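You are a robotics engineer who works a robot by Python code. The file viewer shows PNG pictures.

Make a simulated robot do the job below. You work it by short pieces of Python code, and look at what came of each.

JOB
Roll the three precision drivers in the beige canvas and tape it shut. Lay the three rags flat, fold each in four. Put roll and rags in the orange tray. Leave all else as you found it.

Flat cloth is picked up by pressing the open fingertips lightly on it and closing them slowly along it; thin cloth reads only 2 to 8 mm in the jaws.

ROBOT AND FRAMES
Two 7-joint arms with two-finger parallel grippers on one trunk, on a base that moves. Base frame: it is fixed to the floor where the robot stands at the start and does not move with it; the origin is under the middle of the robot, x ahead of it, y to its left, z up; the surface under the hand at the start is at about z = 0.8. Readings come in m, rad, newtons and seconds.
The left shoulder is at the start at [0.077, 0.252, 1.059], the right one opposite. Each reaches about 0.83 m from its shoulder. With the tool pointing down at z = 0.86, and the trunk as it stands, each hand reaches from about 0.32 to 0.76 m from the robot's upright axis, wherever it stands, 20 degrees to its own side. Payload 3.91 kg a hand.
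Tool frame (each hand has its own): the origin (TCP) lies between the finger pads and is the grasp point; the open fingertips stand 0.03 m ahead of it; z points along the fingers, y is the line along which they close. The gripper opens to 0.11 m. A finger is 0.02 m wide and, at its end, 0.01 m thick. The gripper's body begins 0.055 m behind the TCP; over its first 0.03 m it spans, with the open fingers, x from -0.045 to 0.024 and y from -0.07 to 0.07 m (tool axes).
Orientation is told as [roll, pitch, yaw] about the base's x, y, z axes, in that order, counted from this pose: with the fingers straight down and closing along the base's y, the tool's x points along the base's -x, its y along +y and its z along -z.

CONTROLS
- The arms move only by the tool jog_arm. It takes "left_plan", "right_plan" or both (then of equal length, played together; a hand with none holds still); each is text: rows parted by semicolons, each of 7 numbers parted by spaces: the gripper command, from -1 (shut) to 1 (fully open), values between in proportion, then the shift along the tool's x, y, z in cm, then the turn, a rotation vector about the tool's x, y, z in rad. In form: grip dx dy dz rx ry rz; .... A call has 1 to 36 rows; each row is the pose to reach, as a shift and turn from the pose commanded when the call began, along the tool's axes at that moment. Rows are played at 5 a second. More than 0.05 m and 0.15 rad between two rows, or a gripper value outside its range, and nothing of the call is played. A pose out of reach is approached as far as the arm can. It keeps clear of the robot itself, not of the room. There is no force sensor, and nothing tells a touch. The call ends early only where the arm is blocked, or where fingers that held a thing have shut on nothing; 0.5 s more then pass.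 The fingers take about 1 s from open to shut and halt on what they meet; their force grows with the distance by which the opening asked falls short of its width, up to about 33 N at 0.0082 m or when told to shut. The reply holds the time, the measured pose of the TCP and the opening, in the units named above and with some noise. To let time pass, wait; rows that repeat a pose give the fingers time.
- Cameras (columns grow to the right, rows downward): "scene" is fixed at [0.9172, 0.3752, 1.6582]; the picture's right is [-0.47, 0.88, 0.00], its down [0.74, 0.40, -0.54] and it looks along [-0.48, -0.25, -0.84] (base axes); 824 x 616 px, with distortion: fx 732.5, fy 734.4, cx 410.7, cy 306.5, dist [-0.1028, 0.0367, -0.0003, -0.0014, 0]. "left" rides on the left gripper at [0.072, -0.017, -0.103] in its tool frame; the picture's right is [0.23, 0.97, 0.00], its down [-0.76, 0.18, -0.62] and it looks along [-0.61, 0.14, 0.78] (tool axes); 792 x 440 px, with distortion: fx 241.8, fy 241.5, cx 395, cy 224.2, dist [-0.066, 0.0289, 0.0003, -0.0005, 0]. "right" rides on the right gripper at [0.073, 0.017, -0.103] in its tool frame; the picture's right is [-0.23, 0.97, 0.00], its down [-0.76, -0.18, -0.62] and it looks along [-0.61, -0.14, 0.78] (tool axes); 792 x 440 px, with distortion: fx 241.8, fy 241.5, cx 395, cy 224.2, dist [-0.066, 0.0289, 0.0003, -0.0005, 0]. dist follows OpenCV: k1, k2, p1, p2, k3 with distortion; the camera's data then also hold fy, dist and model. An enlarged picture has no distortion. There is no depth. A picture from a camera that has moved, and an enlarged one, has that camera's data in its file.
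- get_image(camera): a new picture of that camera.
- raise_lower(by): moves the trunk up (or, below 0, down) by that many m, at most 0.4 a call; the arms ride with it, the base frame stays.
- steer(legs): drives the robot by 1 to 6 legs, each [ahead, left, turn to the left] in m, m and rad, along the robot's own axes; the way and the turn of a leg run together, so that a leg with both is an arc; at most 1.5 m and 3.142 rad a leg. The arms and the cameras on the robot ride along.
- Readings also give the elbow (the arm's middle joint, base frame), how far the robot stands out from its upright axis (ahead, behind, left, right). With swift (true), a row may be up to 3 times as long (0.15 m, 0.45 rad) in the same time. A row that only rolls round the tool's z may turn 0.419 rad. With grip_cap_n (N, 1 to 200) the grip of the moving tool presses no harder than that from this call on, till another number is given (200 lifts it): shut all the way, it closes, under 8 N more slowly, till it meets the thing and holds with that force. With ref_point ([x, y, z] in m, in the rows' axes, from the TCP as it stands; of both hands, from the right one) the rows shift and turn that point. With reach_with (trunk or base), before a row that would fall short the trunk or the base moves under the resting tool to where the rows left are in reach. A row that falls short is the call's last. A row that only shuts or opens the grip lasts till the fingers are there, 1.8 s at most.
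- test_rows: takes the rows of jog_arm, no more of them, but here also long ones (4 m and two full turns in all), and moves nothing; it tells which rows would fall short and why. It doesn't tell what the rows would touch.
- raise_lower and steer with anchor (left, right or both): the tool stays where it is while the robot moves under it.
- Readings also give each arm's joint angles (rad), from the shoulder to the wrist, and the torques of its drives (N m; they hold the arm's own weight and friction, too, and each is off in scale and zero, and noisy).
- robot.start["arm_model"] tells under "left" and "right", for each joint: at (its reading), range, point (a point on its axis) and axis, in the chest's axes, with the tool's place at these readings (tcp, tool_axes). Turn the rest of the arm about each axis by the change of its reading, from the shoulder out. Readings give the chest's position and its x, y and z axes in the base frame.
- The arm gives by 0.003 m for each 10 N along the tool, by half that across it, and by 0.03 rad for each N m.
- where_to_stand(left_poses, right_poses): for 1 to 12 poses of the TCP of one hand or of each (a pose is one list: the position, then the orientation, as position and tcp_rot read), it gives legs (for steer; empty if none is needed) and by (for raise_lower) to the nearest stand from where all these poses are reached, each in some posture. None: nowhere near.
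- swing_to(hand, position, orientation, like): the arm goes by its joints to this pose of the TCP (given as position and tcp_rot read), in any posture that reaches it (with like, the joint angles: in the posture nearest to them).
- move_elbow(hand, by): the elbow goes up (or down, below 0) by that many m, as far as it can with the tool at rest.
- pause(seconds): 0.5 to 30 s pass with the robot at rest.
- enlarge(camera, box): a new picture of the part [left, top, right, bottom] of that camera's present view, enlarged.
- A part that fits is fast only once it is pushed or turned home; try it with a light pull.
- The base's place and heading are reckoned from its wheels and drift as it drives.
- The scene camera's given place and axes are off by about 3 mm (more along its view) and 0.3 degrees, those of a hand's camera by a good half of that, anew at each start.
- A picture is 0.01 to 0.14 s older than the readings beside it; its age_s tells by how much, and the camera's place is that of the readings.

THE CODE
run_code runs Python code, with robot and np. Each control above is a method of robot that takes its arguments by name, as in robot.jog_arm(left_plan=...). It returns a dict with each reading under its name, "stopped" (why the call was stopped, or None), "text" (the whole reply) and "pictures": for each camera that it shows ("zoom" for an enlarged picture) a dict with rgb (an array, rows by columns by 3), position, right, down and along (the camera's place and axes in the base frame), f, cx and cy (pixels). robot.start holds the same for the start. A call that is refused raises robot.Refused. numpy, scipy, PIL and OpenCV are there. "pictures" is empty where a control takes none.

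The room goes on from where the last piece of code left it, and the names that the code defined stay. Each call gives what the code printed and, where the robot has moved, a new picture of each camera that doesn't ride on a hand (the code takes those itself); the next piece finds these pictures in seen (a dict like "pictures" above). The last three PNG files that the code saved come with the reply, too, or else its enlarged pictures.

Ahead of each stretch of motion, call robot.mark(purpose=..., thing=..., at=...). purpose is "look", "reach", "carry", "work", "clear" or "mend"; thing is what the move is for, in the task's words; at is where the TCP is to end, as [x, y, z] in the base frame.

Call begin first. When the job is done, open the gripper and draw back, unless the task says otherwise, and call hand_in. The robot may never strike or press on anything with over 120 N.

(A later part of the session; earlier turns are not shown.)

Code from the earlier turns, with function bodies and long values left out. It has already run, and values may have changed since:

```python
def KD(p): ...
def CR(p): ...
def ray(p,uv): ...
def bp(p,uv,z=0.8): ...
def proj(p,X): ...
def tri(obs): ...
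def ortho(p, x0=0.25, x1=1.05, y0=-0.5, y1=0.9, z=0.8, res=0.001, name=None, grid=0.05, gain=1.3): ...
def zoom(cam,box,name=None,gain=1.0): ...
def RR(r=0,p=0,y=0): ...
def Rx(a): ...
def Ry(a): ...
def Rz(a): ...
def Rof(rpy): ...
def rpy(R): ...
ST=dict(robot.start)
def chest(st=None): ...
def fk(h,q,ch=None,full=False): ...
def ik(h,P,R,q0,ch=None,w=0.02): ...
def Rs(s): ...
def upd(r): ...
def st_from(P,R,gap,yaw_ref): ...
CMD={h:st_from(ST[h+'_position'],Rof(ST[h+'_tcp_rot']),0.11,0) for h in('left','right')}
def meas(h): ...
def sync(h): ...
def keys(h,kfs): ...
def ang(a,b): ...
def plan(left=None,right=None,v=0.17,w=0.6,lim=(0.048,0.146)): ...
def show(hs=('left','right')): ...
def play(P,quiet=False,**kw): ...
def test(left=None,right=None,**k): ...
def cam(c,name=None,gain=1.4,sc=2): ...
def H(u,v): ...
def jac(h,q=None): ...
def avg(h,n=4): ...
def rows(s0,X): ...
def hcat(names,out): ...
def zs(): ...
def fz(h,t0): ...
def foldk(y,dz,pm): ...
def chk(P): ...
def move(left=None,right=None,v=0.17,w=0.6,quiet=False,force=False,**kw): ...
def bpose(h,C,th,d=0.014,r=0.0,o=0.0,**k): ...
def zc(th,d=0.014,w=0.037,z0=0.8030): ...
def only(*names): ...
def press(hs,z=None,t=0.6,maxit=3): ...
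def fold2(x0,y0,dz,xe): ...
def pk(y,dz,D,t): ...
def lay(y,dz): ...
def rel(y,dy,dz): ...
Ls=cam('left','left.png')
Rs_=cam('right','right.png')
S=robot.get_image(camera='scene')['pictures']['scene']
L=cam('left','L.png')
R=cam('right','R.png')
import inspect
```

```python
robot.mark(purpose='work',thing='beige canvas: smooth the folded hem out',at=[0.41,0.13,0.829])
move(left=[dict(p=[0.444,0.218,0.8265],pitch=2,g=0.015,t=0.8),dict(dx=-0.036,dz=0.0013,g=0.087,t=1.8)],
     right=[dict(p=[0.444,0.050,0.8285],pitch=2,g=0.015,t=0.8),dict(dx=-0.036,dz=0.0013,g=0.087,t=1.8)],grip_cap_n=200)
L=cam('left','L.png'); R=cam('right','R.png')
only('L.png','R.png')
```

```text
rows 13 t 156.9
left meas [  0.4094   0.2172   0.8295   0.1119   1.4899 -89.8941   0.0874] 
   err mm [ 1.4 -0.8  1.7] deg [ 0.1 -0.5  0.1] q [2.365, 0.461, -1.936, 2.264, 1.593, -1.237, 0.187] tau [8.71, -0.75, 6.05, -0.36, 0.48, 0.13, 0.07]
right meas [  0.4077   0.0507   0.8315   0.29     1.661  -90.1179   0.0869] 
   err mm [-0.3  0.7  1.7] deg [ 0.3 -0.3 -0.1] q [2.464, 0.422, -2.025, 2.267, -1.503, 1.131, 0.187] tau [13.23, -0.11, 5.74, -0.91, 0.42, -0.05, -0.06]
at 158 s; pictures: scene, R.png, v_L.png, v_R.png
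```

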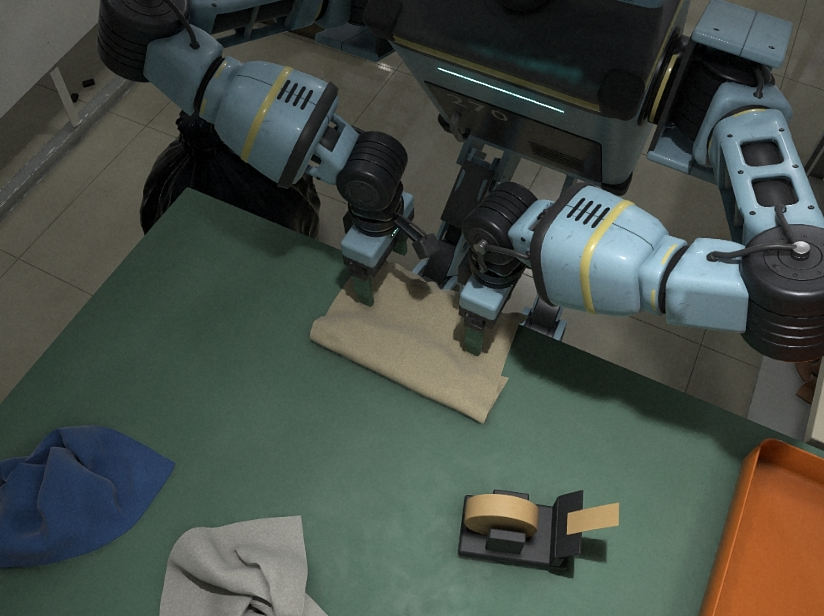

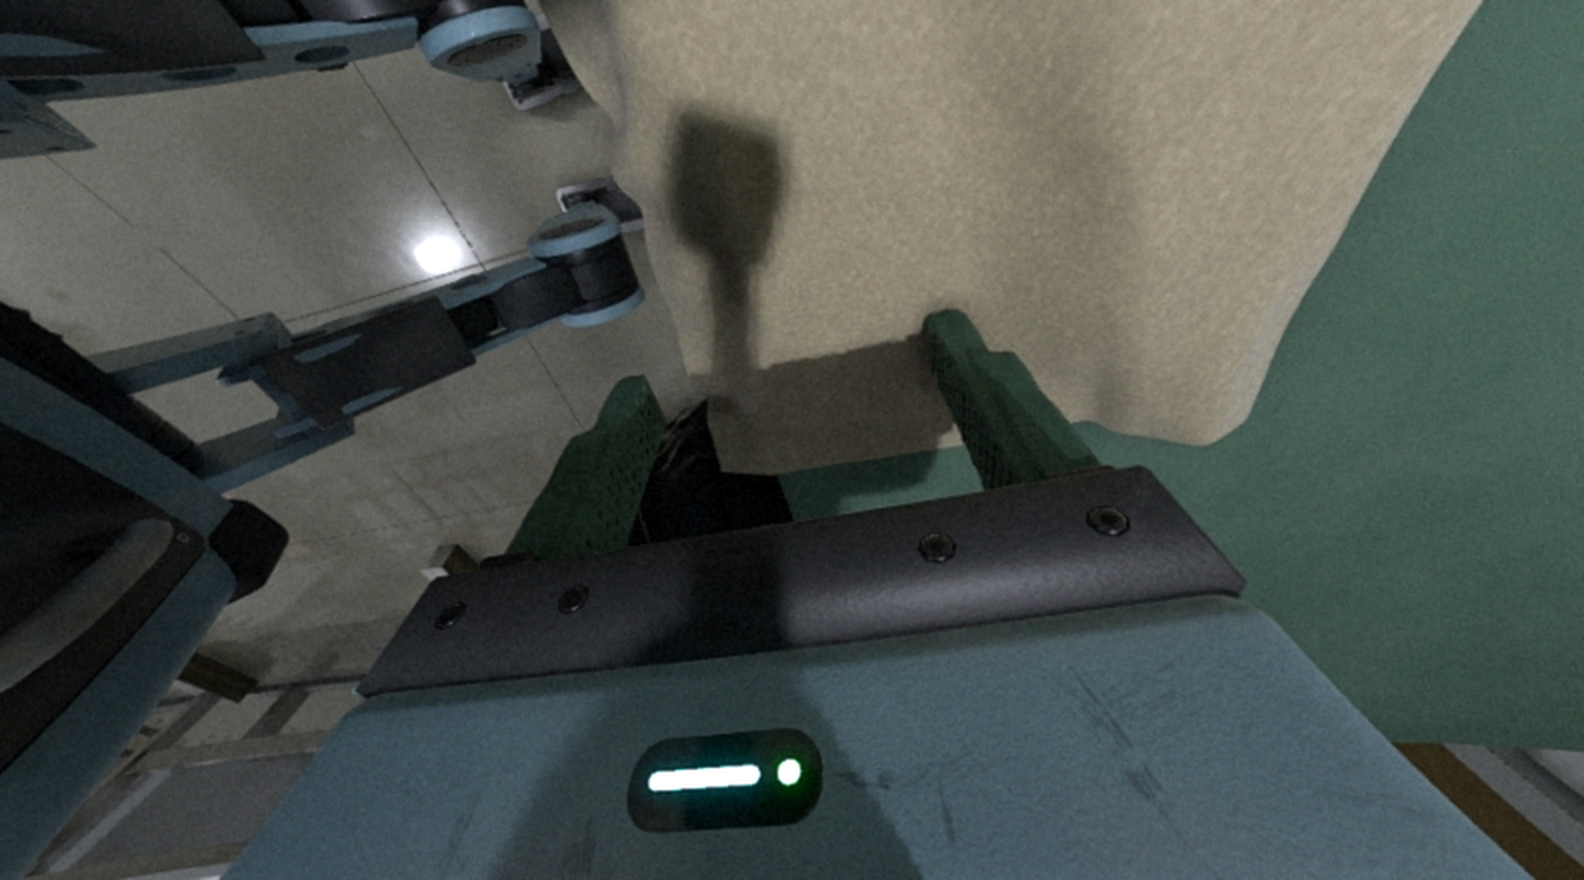

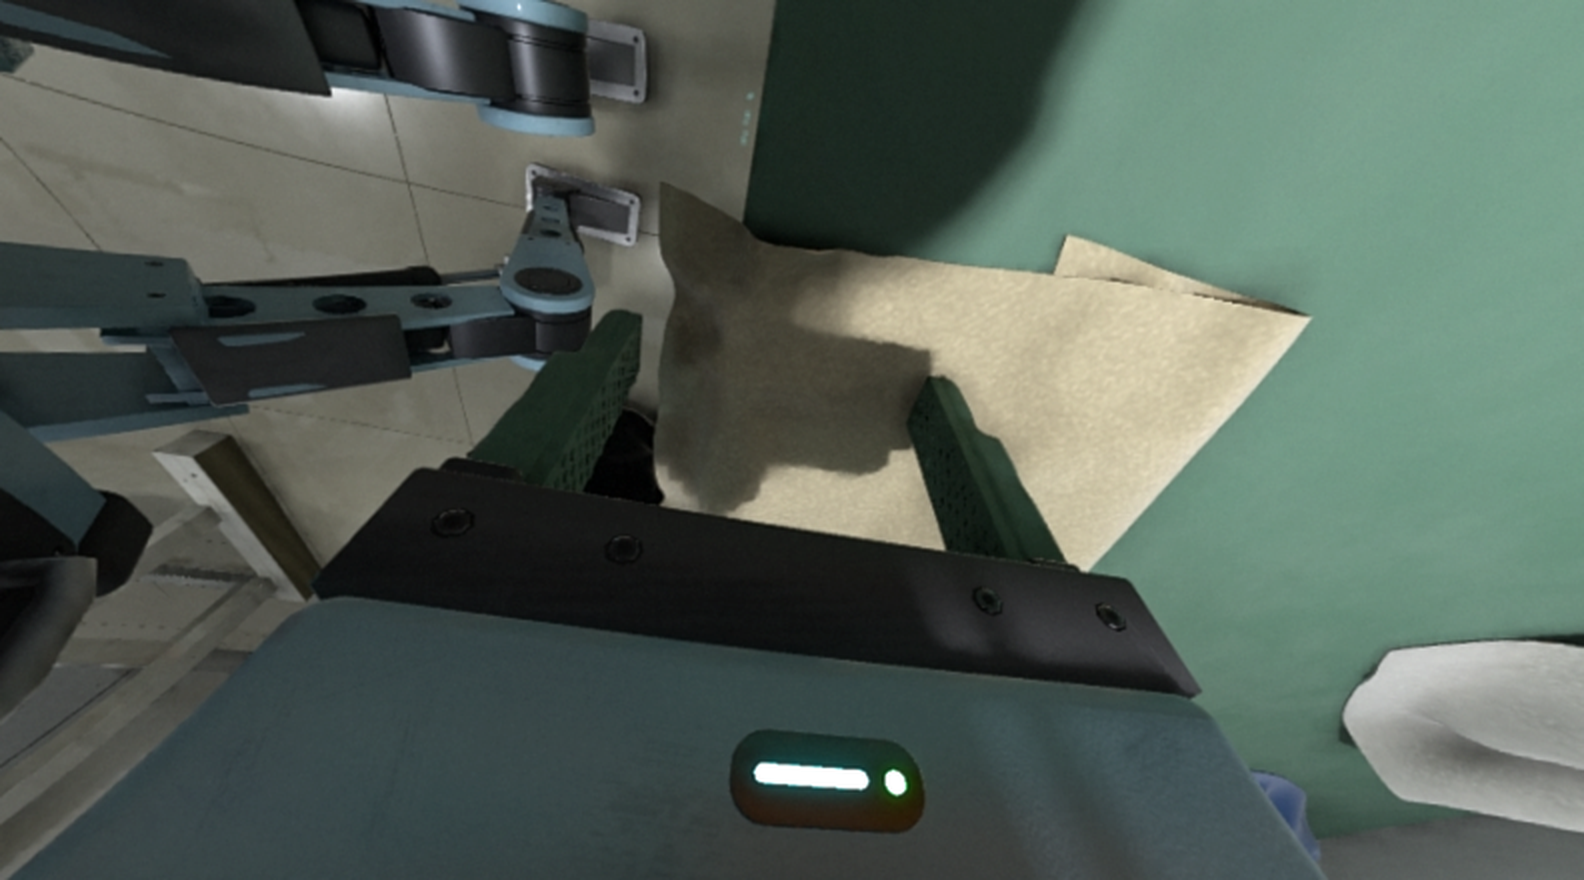

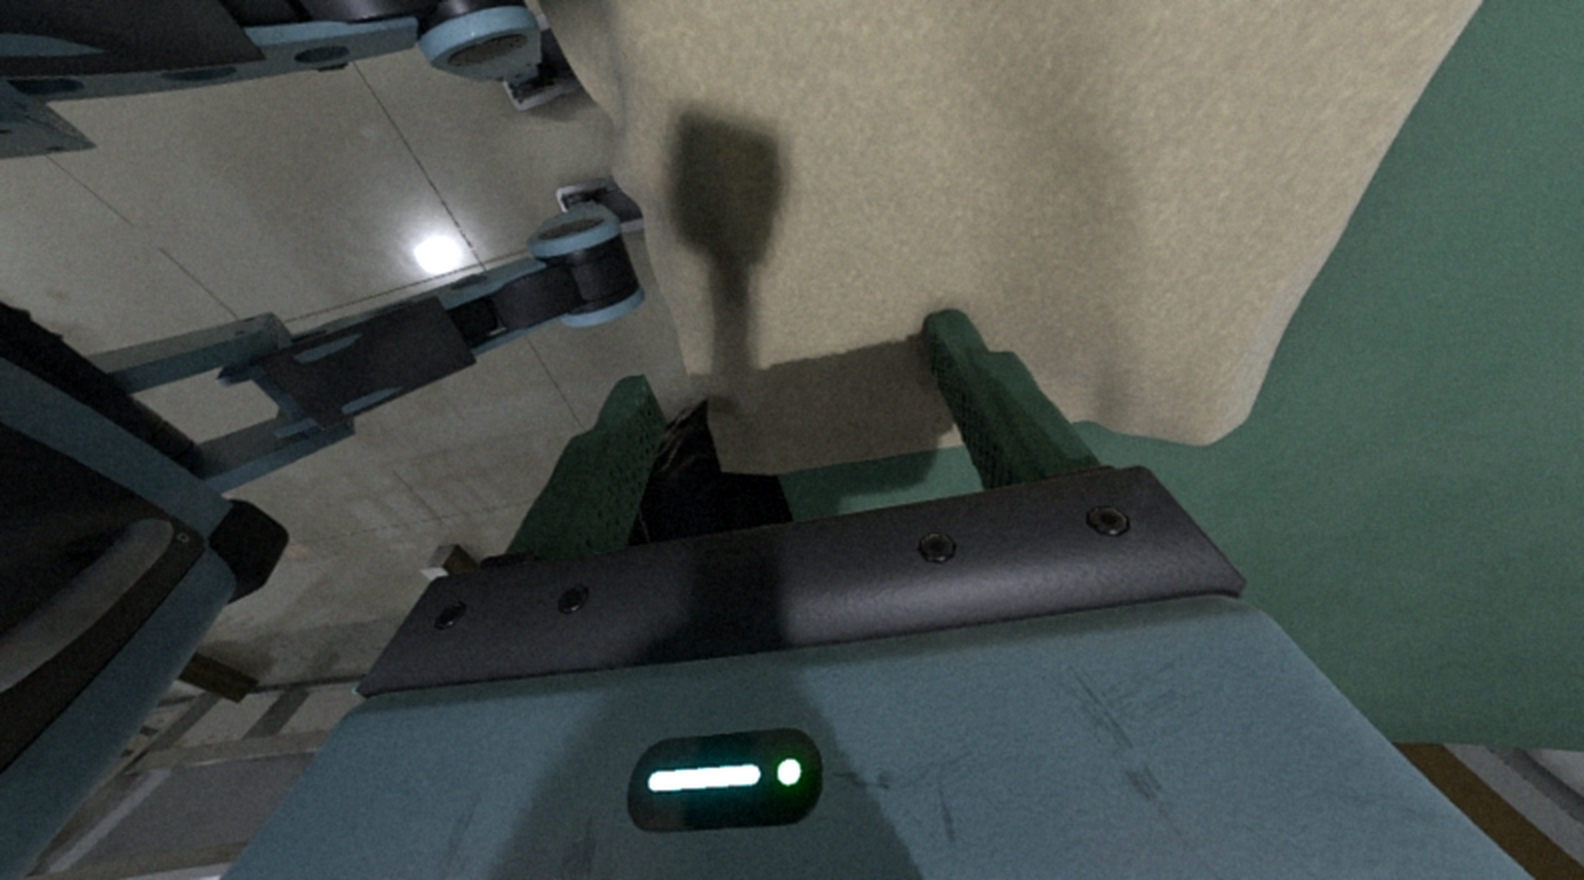

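```python
robot.mark(purpose='reach',thing='drivers in the beige canvas',at=[0.475,0.13,0.846])
move(left=[dict(z=0.86,dy=0.012,t=0.4),dict(p=[0.45,0.31,0.885],pitch=0,g=0.034,t=0.8),dict(t=0.4)],
     right=[dict(z=0.858,dy=0.006,t=0.4),dict(p=[0.472,0.127,0.864],pitch=0,g=0.04,t=0.8),dict(p=[0.475,0.13,0.846],t=0.4)])
t0=np.array(ST['right_joint torques'])
robot.mark(purpose='work',thing='beige canvas: roll the drivers forward',at=[0.56,0.13,0.846])
move(right=[dict(x=0.56,t=1.4)])
print(fz('right',t0))
R=cam('right','R.png');L=cam('left','L.png')
only('L.png','R.png')
```

```text
rows 8 t 159.6
left meas [  0.4498   0.3101   0.885    0.1144   0.1148 -89.8968   0.0336] 
   err mm [-0.2  0.1  0. ] deg [0.1 0.1 0.1] q [2.512, 0.792, -1.932, 2.279, 1.716, -1.339, -0.148] tau [9.31, -2.3, 8.24, -1.36, 0.01, 0.03, 0.11]
right meas [  0.4747   0.1307   0.8476   0.057   -0.1147 -90.1264   0.0406] 
   err mm [-0.3  0.7  1.6] deg [ 0.1 -0.1 -0.1] q [2.436, 0.201, -1.943, 1.904, -1.381, 1.189, 0.045] tau [15.23, 0.63, 6.43, -1.97, 0.08, -0.13, -0.07]
rows 7 t 161.4
right meas [  0.5598   0.1302   0.8479   0.1148   0.1717 -90.0686   0.0406] 
   err mm [-0.2  0.2  1.9] deg [ 0.1  0.2 -0.1] q [2.367, 0.178, -1.923, 1.588, -1.335, 1.262, -0.236] tau [15.95, 0.4, 6.54, -2.5, 0.09, 0.03, -0.16]
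-1.2224825094971161
at 161 s; pictures: scene, L.png, v_L.png, v_R.png
```

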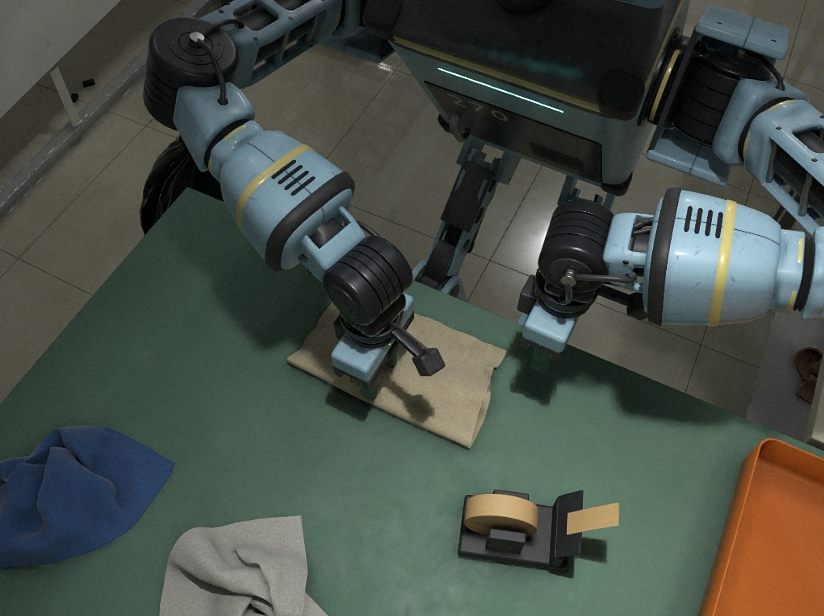

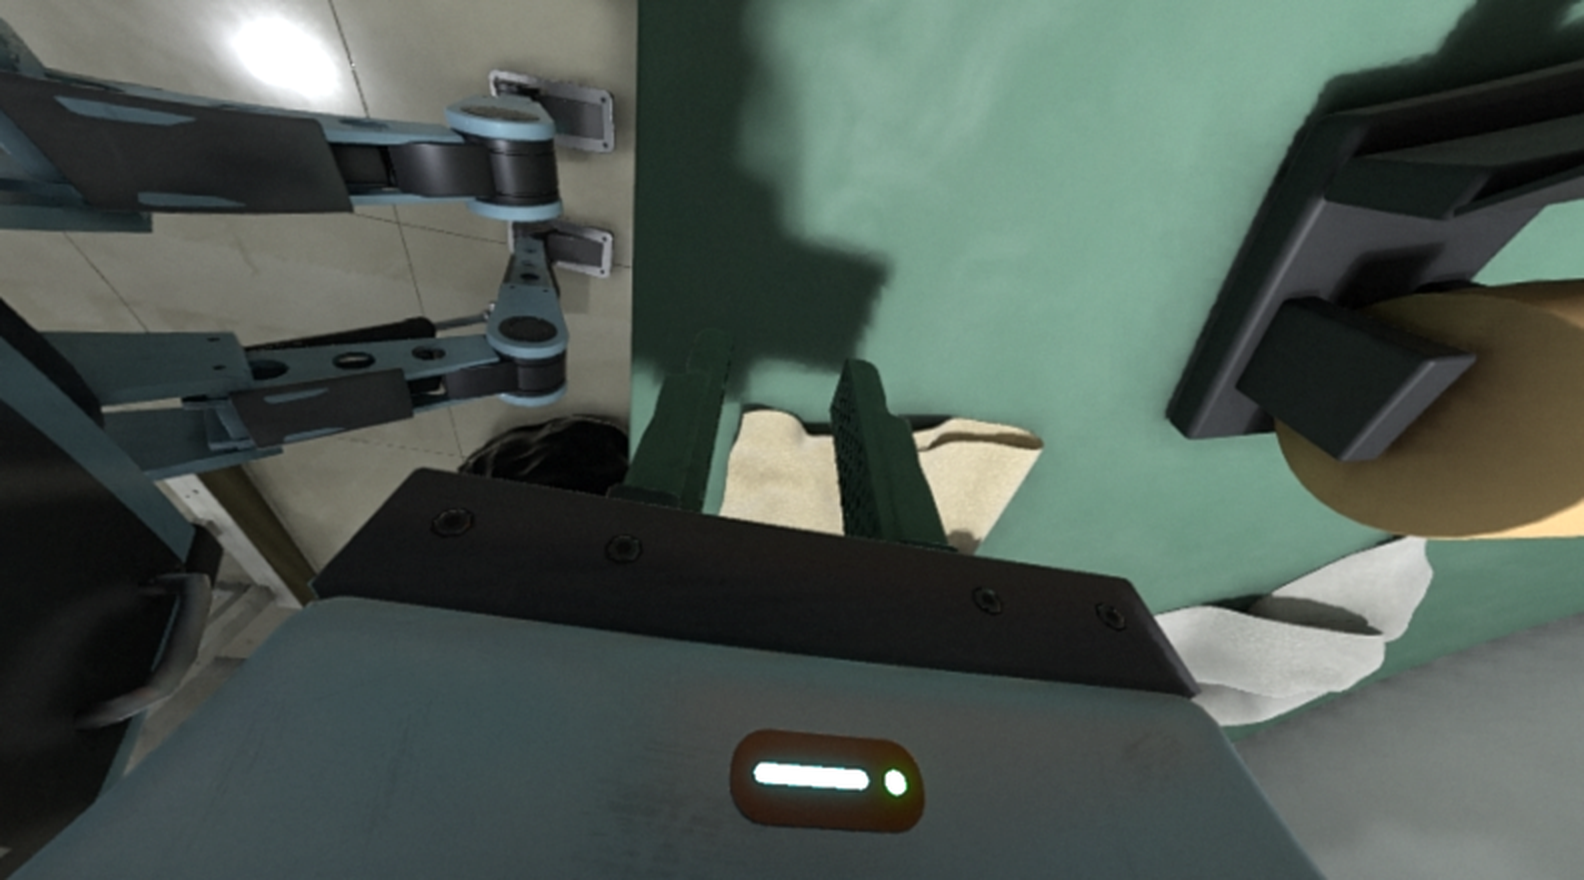

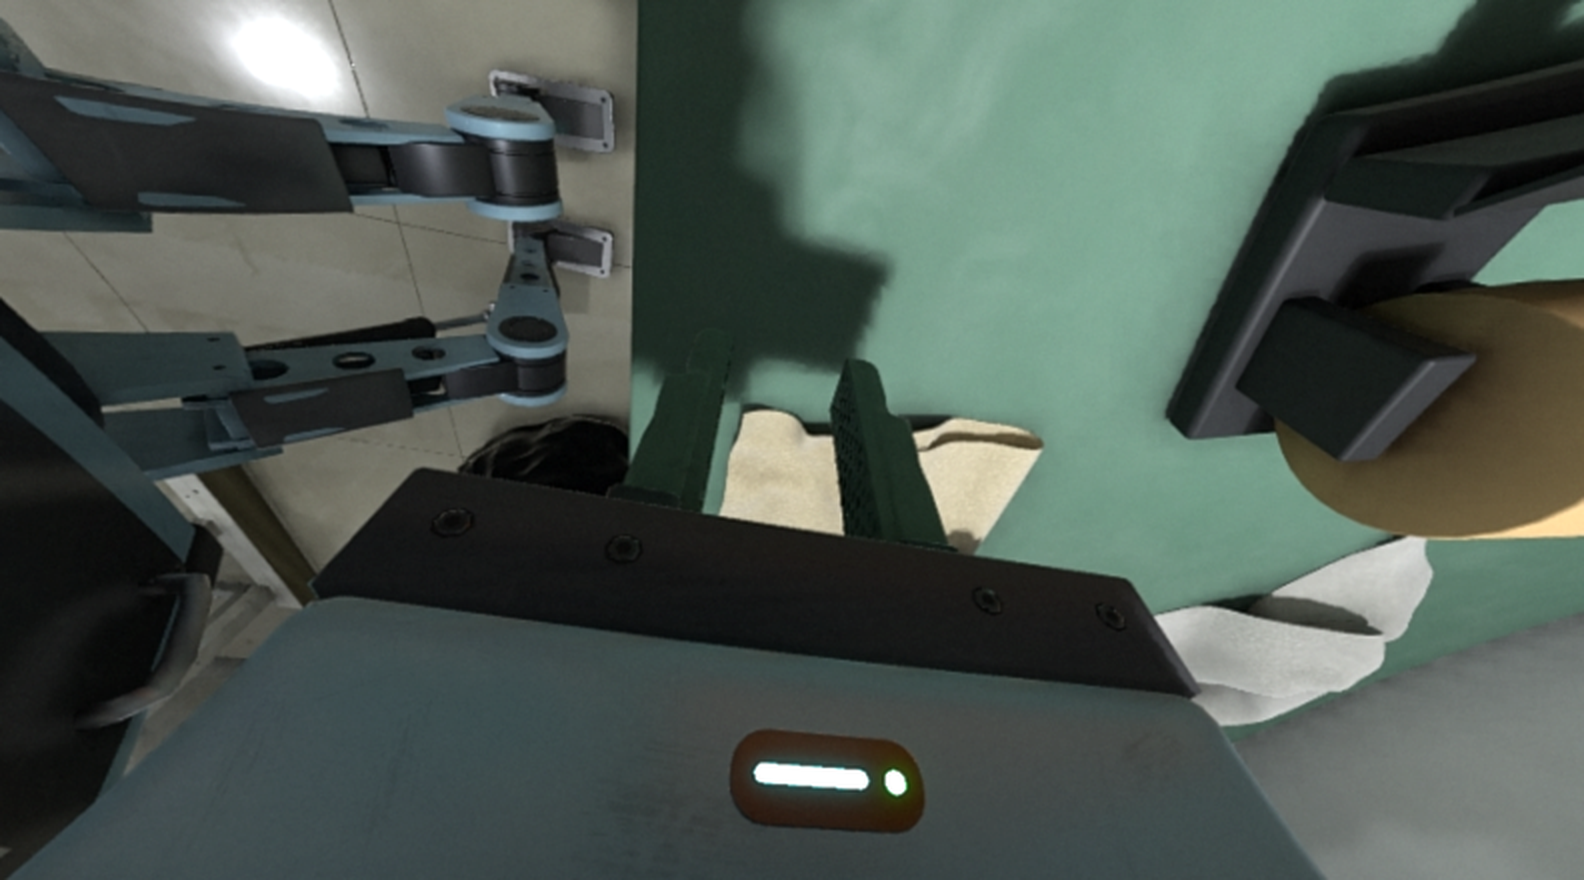

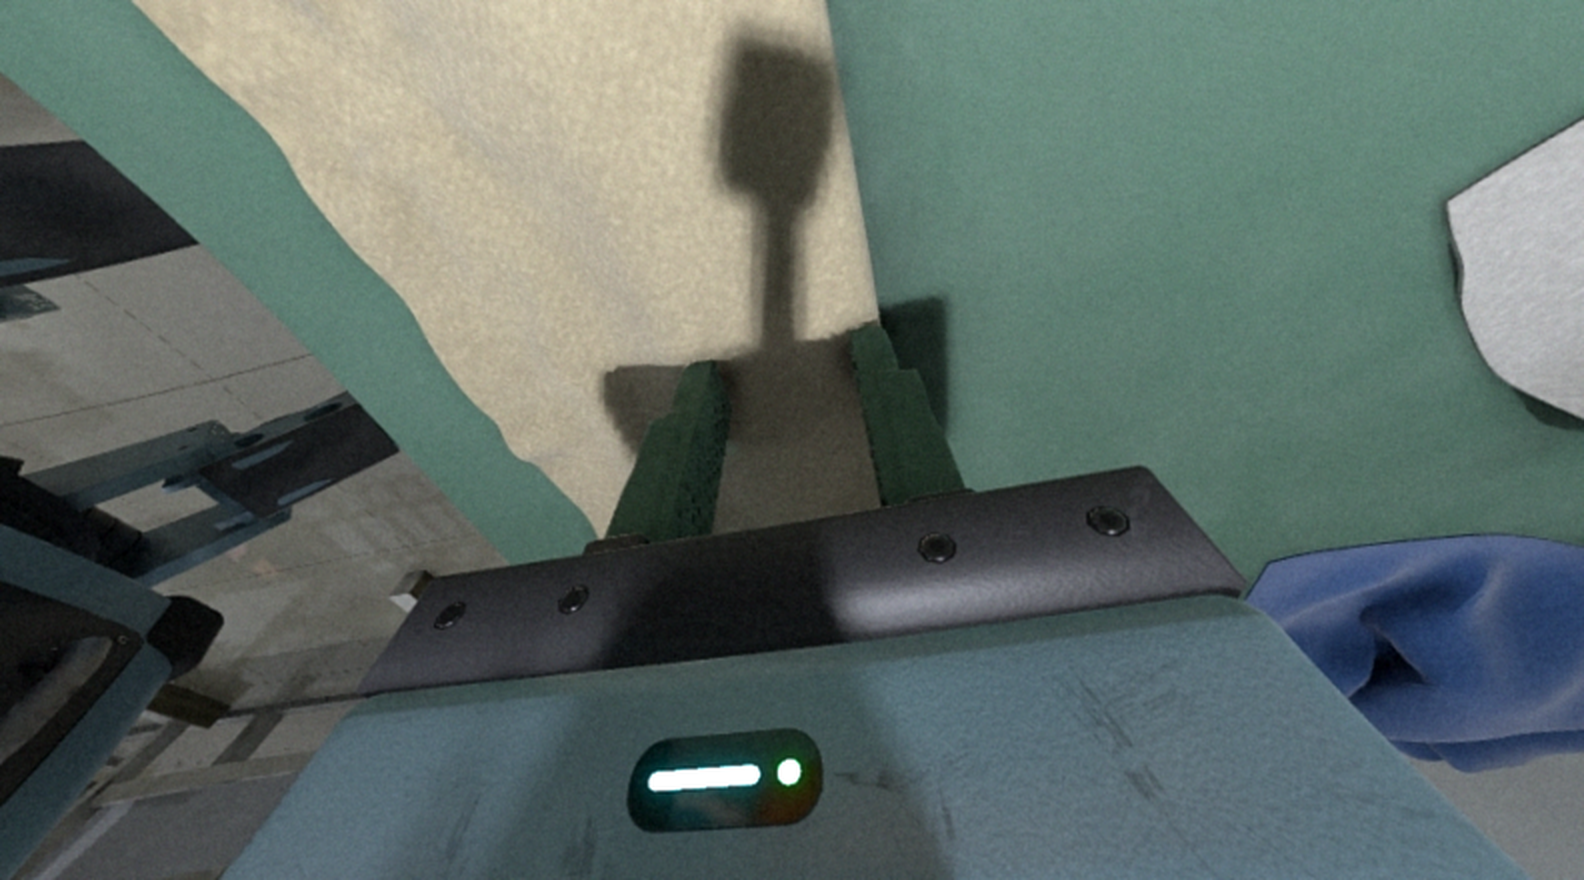

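```python
ortho(seen['scene'],0.38,0.66,-0.03,0.33,0.80,0.0004,'O.png',0.02,1.3)
for uv in [(135,0),(265,130),(400,300),(500,430),(600,535)]:
    print('R',uv,np.round(bp(R,H(*uv),0.801),4))
for uv in [(825,0),(875,290),(880,500)]:
    print('R',uv,np.round(bp(R,H(*uv),0.811),4))
```

```text
R (135, 0) [0.4341 0.2461 0.801 ]
R (265, 130) [0.4374 0.2234 0.801 ]
R (400, 300) [0.4381 0.1761 0.801 ]
R (500, 430) [0.4396 0.1213 0.801 ]
R (600, 535) [0.4501 0.0561 0.801 ]
R (825, 0) [0.5866 0.2141 0.811 ]
R (875, 290) [0.5888 0.147  0.811 ]
R (880, 500) [0.5801 0.0602 0.811 ]
at 161 s; pictures: O.png
```

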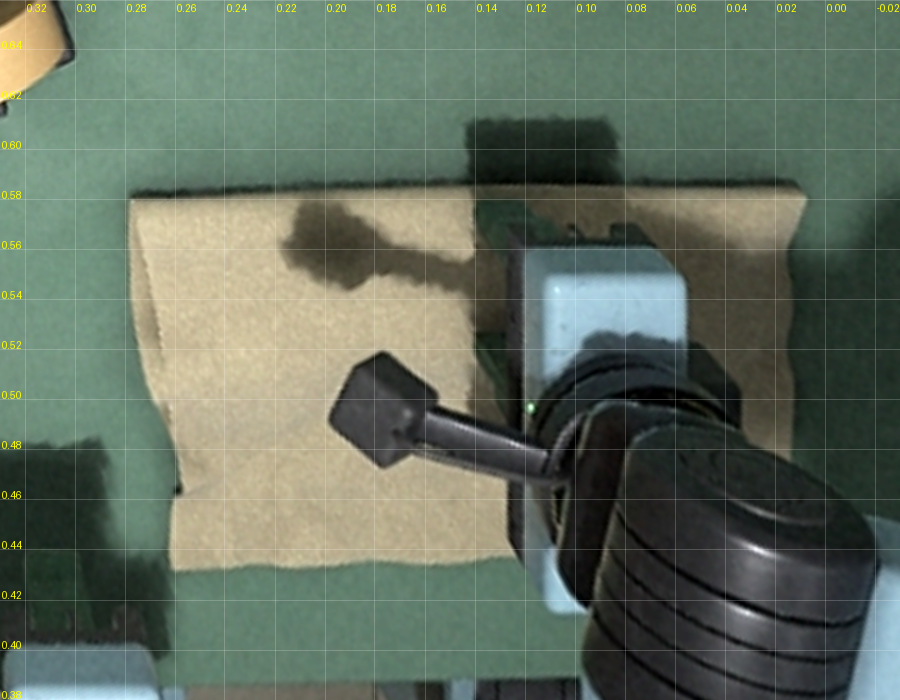

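```python
Z1=zoom('scene',[430,330,560,460],'Z1.png',1.3)
Z2=zoom('left',[350,170,560,290],'Z2.png',1.2)
Z3=zoom('scene',[270,280,380,390],'Z3.png',1.8)
```

```text
at 161 s; pictures: Z1.png, Z2.png, Z3.png
```

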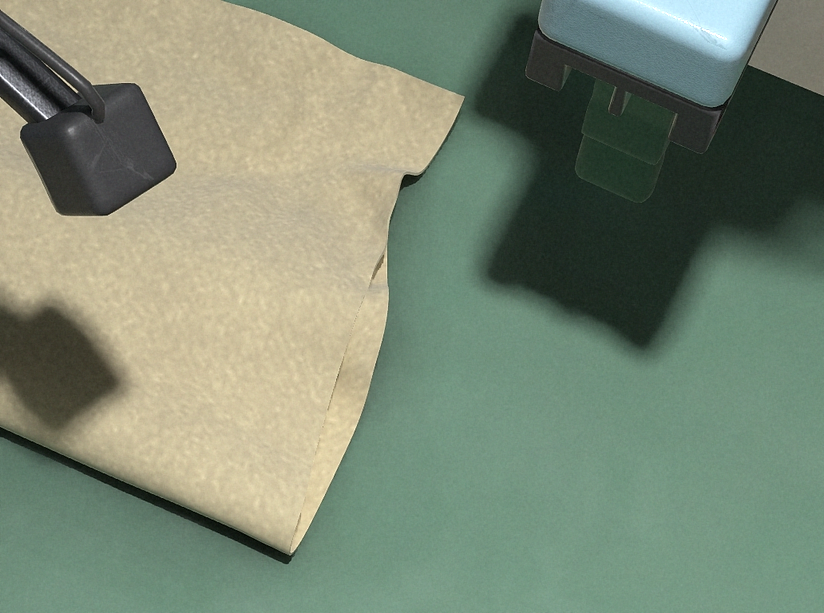

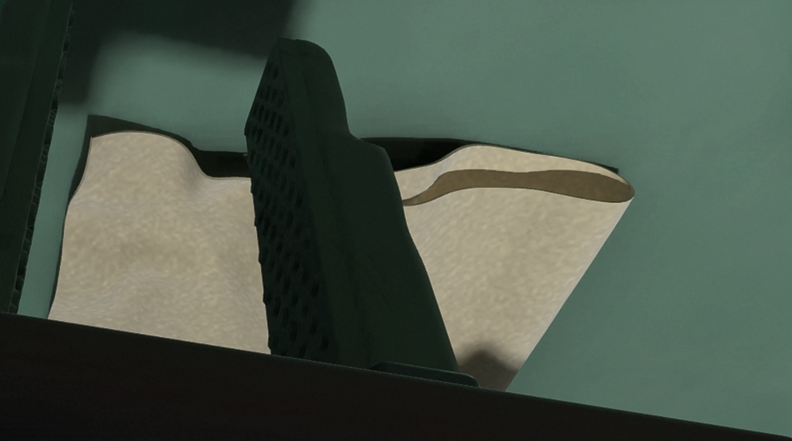

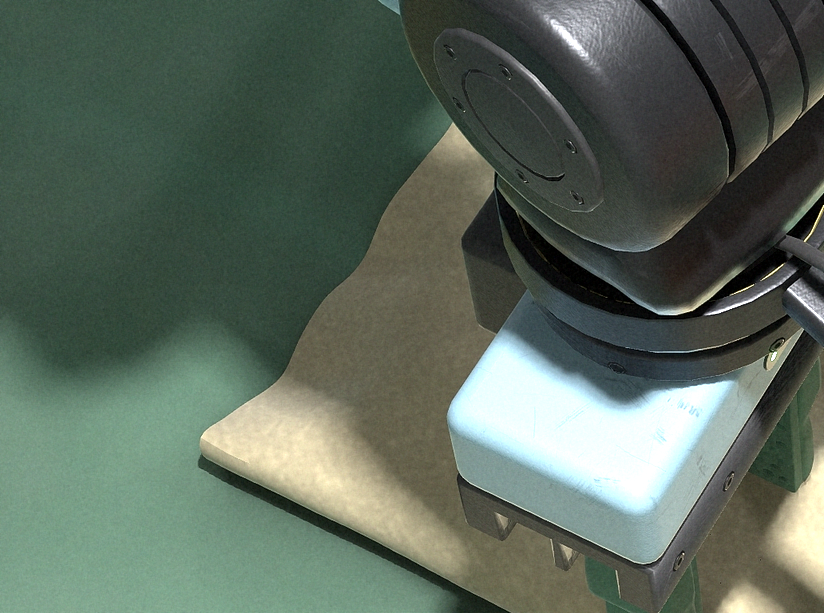

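```python
robot.mark(purpose='work',thing='beige canvas: roll the drivers forward',at=[0.595,0.13,0.846])
move(right=[dict(x=0.595,t=0.8)])
Z1=zoom('scene',[420,340,550,470],'Z1.png',1.3)
Z2=zoom('left',[350,170,560,290],'Z2.png',1.2)
R=cam('right','R.png')
```

```text
rows 4 t 162.5
right meas [  0.5951   0.1304   0.8479   0.1146   0.2865 -90.0111   0.0406] 
   err mm [0.1 0.4 1.9] deg [ 0.1  0.3 -0. ] q [2.356, 0.141, -1.932, 1.435, -1.297, 1.281, -0.358] tau [17.12, 0.23, 6.38, -2.33, -0.01, -0.16, -0.06]
at 162 s; pictures: scene, Z1.png, Z2.png, R.png
```

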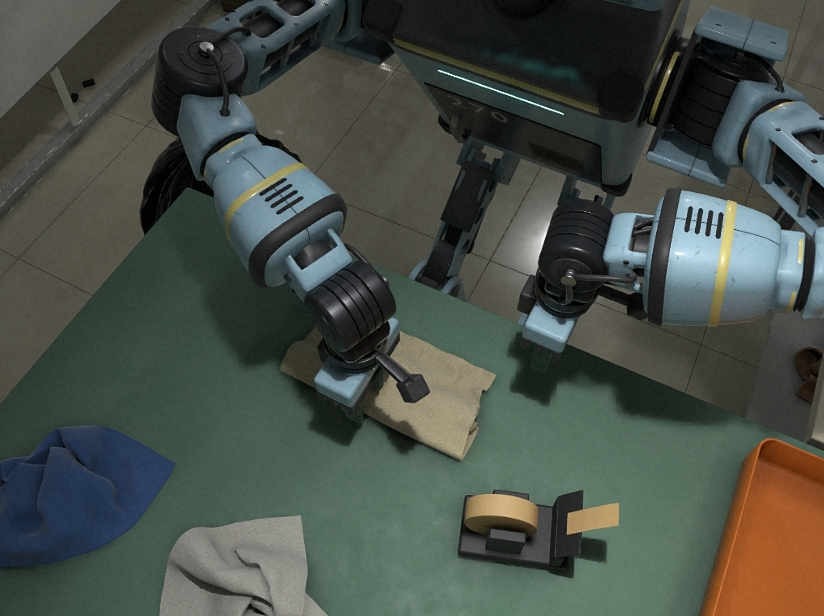

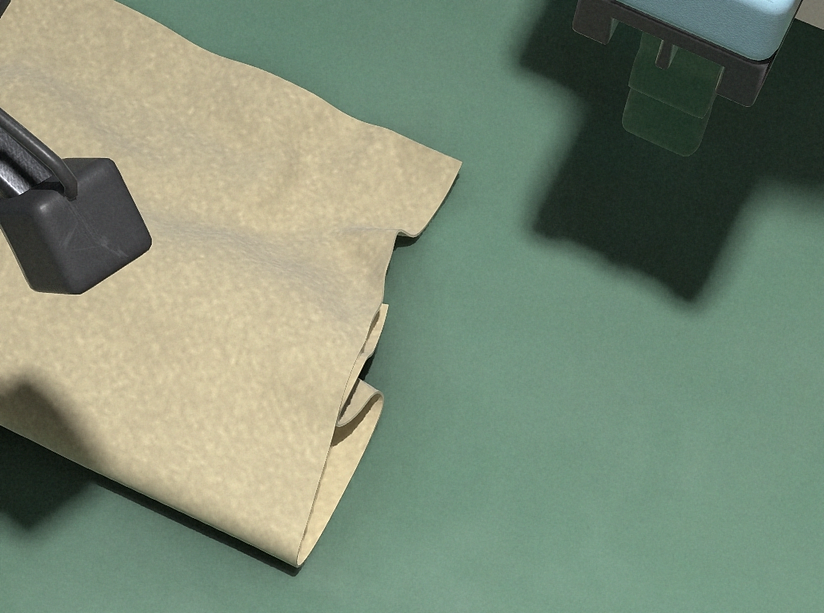

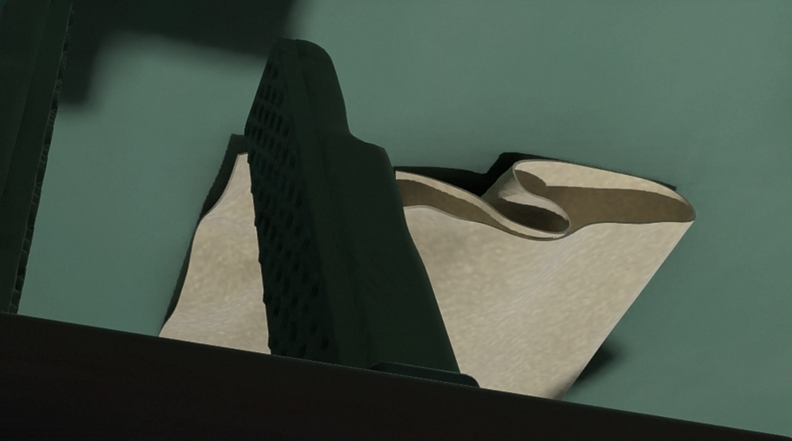

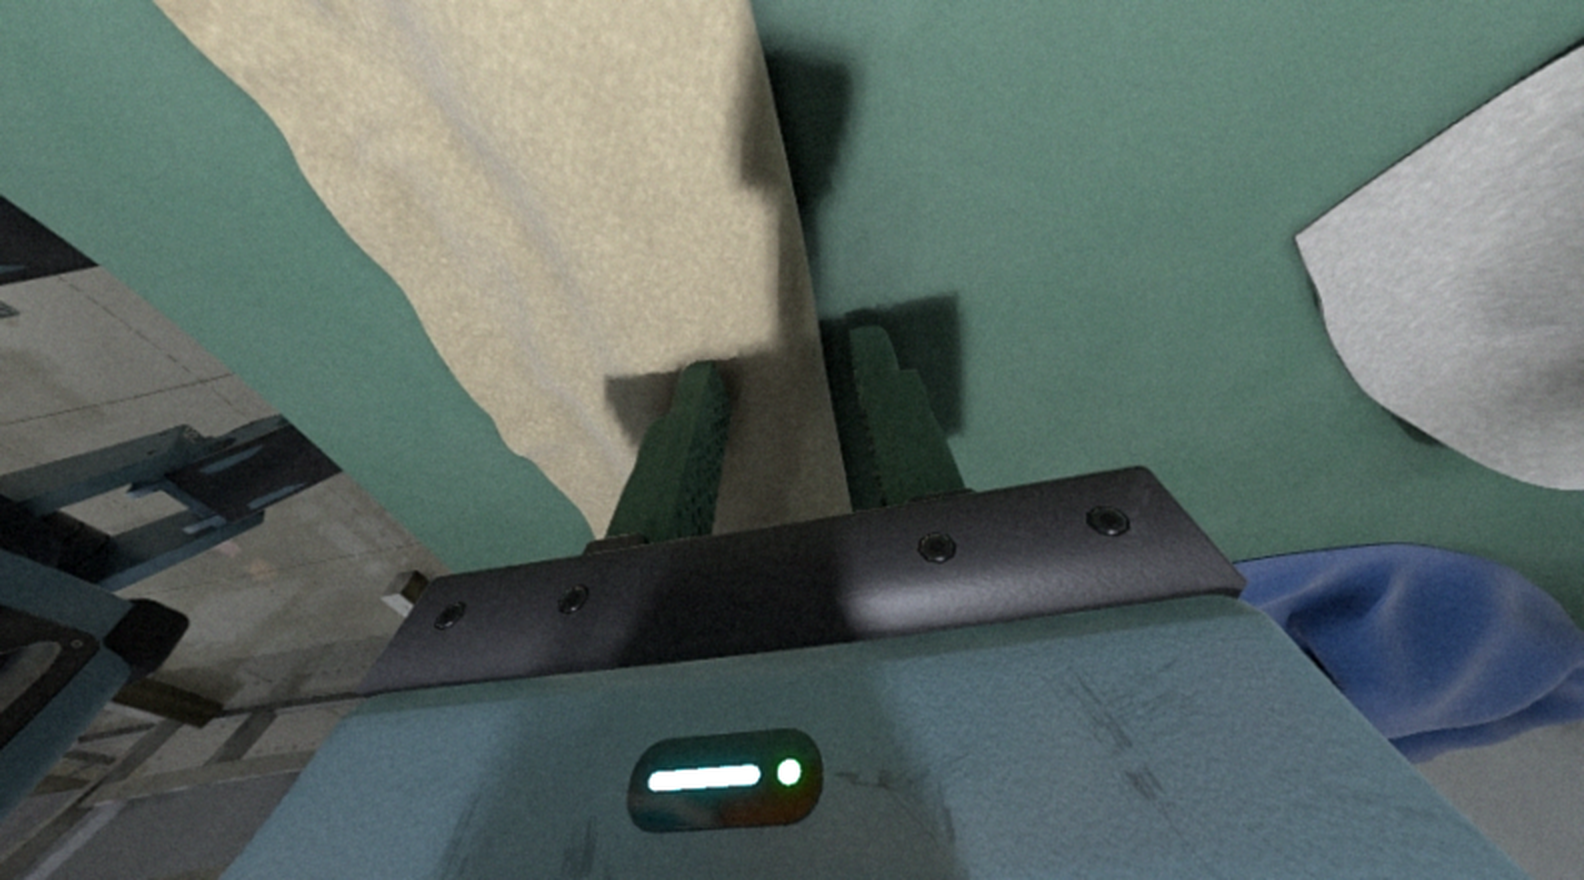

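```python
robot.mark(purpose='mend',thing='beige canvas: undo the buckle in the bottom layer',at=[0.552,0.13,0.846])
move(right=[dict(x=0.552,t=0.8)])
Z1=zoom('scene',[420,330,550,460],'Z1.png',1.3)
Z2=zoom('left',[350,170,560,290],'Z2.png',1.2)
R=cam('right','R.png')
print({k:ST[k] for k in ST if k not in('pictures','text')})
print(robot.start['arm_model']['right'])
```

```text
rows 4 t 164.1
right meas [  0.5522   0.1306   0.8479   0.2292  -0.0003 -90.069    0.0396] 
   err mm [0.2 0.6 1.9] deg [ 0.2 -0.  -0.1] q [2.388, 0.182, -1.934, 1.623, -1.33, 1.246, -0.209] tau [15.8, 1.14, 6.17, -2.29, 0.05, 0.14, -0.12]
{'stopped': None, 't': 164.1, 'left_position': [0.4498, 0.3101, 0.8849], 'left_tcp_rot': [-0.002, 0.0, -1.569], 'left_finger_gap': 0.0336, 'left_joint angles': [2.517, 0.792, -1.927, 2.281, 1.723, -1.342, -0.148], 'left_joint torques': [9.5, -2.44, 8.32, -1.37, 0.06, 0.04, 0.06], 'left_elbow': [0.3759, 0.602, 1.1409], 'right_position': [0.5522, 0.1306, 0.8479], 'right_tcp_rot': [0.0, 0.004, -1.572], 'right_finger_gap': 0.0396, 'right_joint angles': [2.388, 0.182, -1.934, 1.623, -1.33, 1.246, -0.209], 'right_joint torques': [15.8, 1.14, 6.17, -2.29, 0.05, 0.14, -0.12], 'right_elbow': [0.463, -0.151, 1.128], 'trunk travel left (down, up)': [-0.321, 0.193], 'robot x, y, heading': [0.0572, 0.1295, 0.0], 'stands out': [0.55, 0.31, 0.54, 0.35], 'chest position': [0.1201, 0.1326, 1.0675], 'chest axes': [[0.8428, 0.0013, -0.5382], [-0.0016, 1.0, 0.0], [0.5382, 0.0009, 0.8428]], 'arm_model': {'left': {'at': [2.62166, 0.79186, -1.54514, 2.09928, 2.06141, -1.71356, 1.34827], 'range': [[-1.15192, 2.96706], [-0.40143, 2.56563], [-2.56563, 2.56563], [0.03491, 2.51327], [-2.86234, 2.86234], [-2.00713, 2.00713], [-3.00197, 3.00197]], 'point': [[0.02, 0.182, 0.0], [0.02, 0.252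, 0.0], [0.0548, 0.323, 0.0609], [0.1461, 0.4678, 0.2218], [0.1709, 0.3807, 0.2704], [0.1939, 0.179, 0.3199], [0.2231, 0.179, 0.2733]], 'axis': [[0.0, -1.0, 0.0], [-0.8679, 0.0, 0.4968], [-0.349, -0.7116, -0.6097], [0.8767, -0.0181, -0.4807], [-0.1099, 0.9653, -0.2367], [-0.8262, -0.2211, -0.5182], [-0.5313, -0.0002, 0.8472]], 'slides': [False, False, False, False, False, False, False], 'tcp': [0.2949, 0.179, 0.1589], 'tool_axes': [[-0.8472, -0.0004, -0.5313], [-0.0004, 1.0, -0.0001], [0.5313, 0.0002, -0.8472]]}, 'right': {'at': [2.65901, 0.55065, -1.52943, 1.88338, -1.0451, 1.72962, -1.75336], 'range': [[-1.15192, 2.96706], [-0.40143, 2.56563], [-2.56563, 2.56563], [0.03491, 2.51327], [-2.86234, 2.86234], [-2.00713, 2.00713], [-3.00197, 3.00197]], 'point': [[0.02, -0.182, 0.0], [0.02, -0.252, 0.0], [0.0595, -0.3042, 0.0754], [0.1578, -0.4006, 0.2657], [0.1783, -0.3122, 0.314], [0.1938, -0.1093, 0.3613], [0.2232, -0.1097, 0.3149]], 'axis': [[0.0, -1.0, 0.0], [0.8858, 0.0, -0.4641], [0.3955, -0.5232, 0.7549], [-0.8951, -0.0352, 0.4445], [0.0744, 0.9711, 0.2267], [-0.8294, 0.1864, -0.5266], [0.5349, -0.0067, -0.8449]], 'slides': [False, False, False, False, False, False, False], 'tcp': [0.2955, -0.1106, 0.2008], 'tool_axes': [[-0.8449, 0.005, -0.5349], [0.0078, 1.0, -0.003], [0.5349, -0.0067, -0.8449]]}}, 'taken': '', "right joints allow a turn about the tool's z of": [3.665, -2.793], "left joints allow a turn about the tool's z of": [2.793, -3.142], 'left hand out of reach, approached as far as the arm can': 'row 16 (row 16: joint 4 at its end (1 is at the shoulder); short by 0.004 m and 0.017 rad)', 'stopped in row 9 (right hand)': 'the held thing left the tool; the commanded pose is now the measured one'}
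{'at': [2.65901, 0.55065, -1.52943, 1.88338, -1.0451, 1.72962, -1.75336], 'range': [[-1.15192, 2.96706], [-0.40143, 2.56563], [-2.56563, 2.56563], [0.03491, 2.51327], [-2.86234, 2.86234], [-2.00713, 2.00713], [-3.00197, 3.00197]], 'point': [[0.02, -0.182, 0.0], [0.02, -0.252, 0.0], [0.0595, -0.3042, 0.0754], [0.1578, -0.4006, 0.2657], [0.1783, -0.3122, 0.314], [0.1938, -0.1093, 0.3613], [0.2232, -0.1097, 0.3149]], 'axis': [[0.0, -1.0, 0.0], [0.8858, 0.0, -0.4641], [0.3955, -0.5232, 0.7549], [-0.8951, -0.0352, 0.4445], [0.0744, 0.9711, 0.2267], [-0.8294, 0.1864, -0.5266], [0.5349, -0.0067, -0.8449]], 'slides': [False, False, False, False, False, False, False], 'tcp': [0.2955, -0.1106, 0.2008], 'tool_axes': [[-0.8449, 0.005, -0.5349], [0.0078, 1.0, -0.003], [0.5349, -0.0067, -0.8449]]}
at 164 s; pictures: scene, Z1.png, Z2.png, R.png
```

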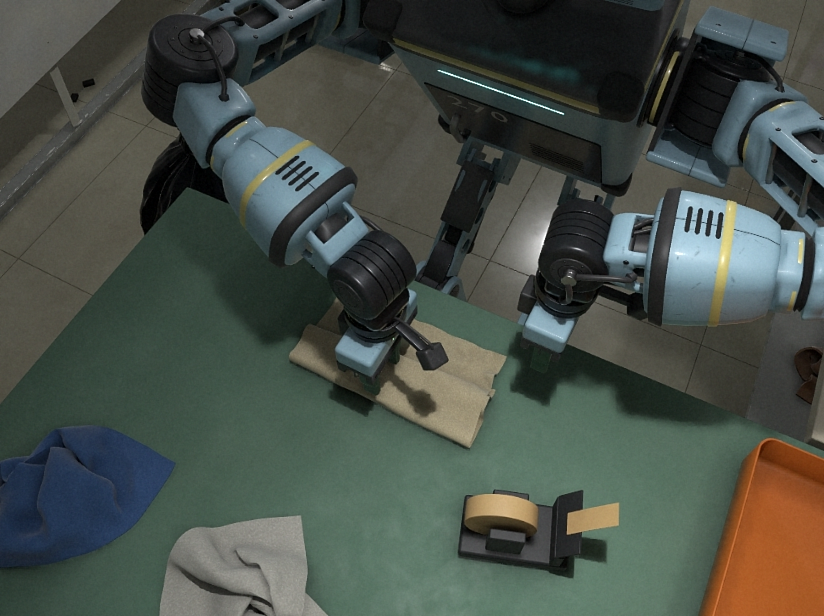

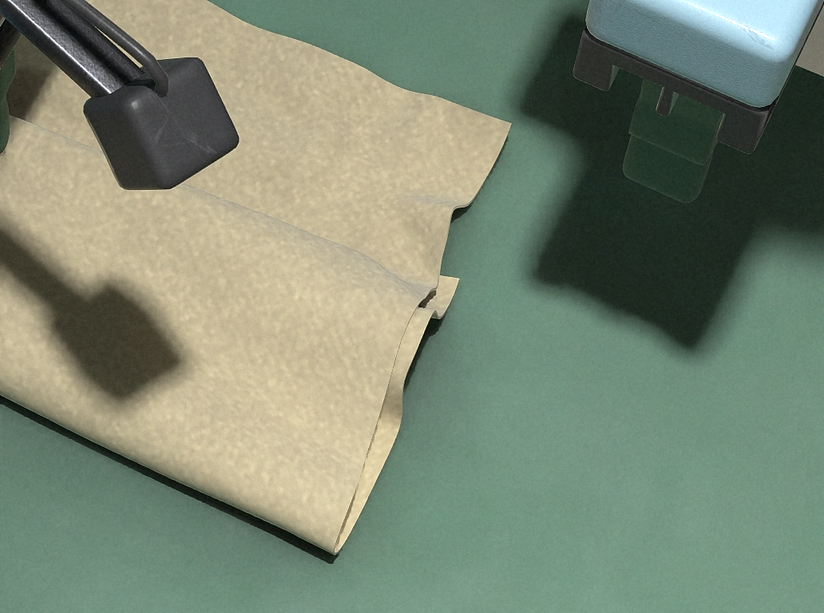

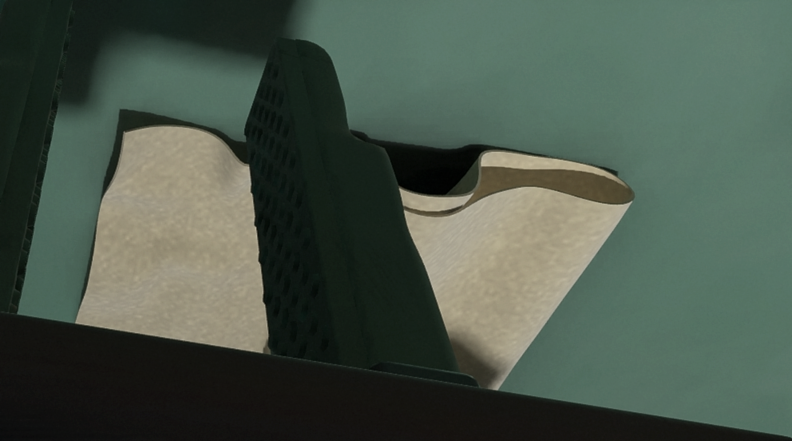

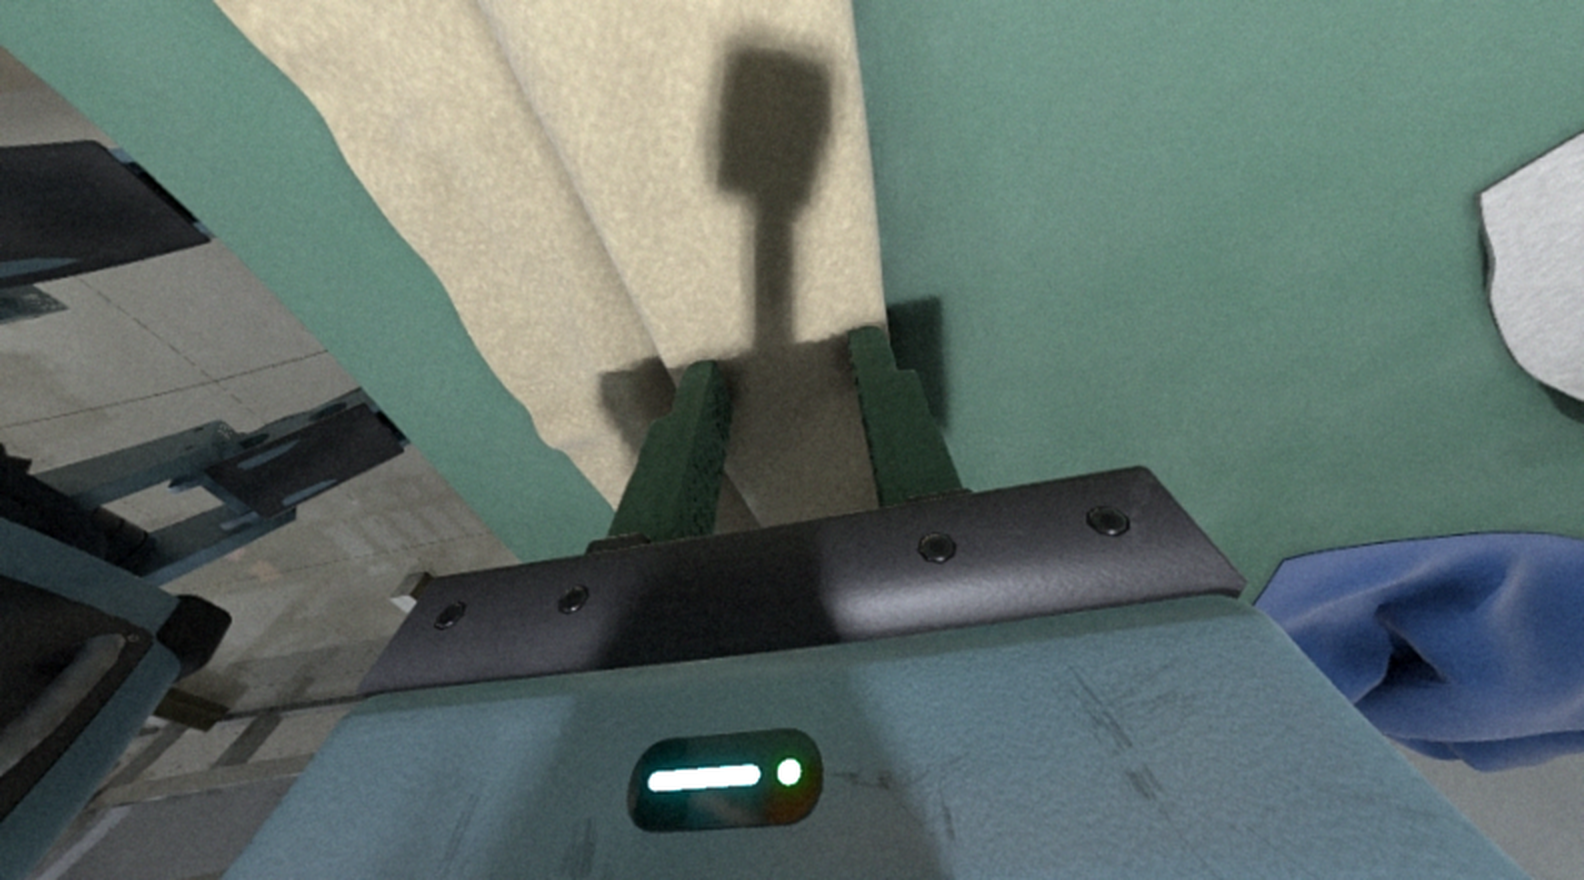

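```python
ortho(seen['scene'],0.38,0.66,-0.03,0.33,0.80,0.0004,'O.png',0.02,1.3)
```

```text
at 164 s; pictures: O.png
```

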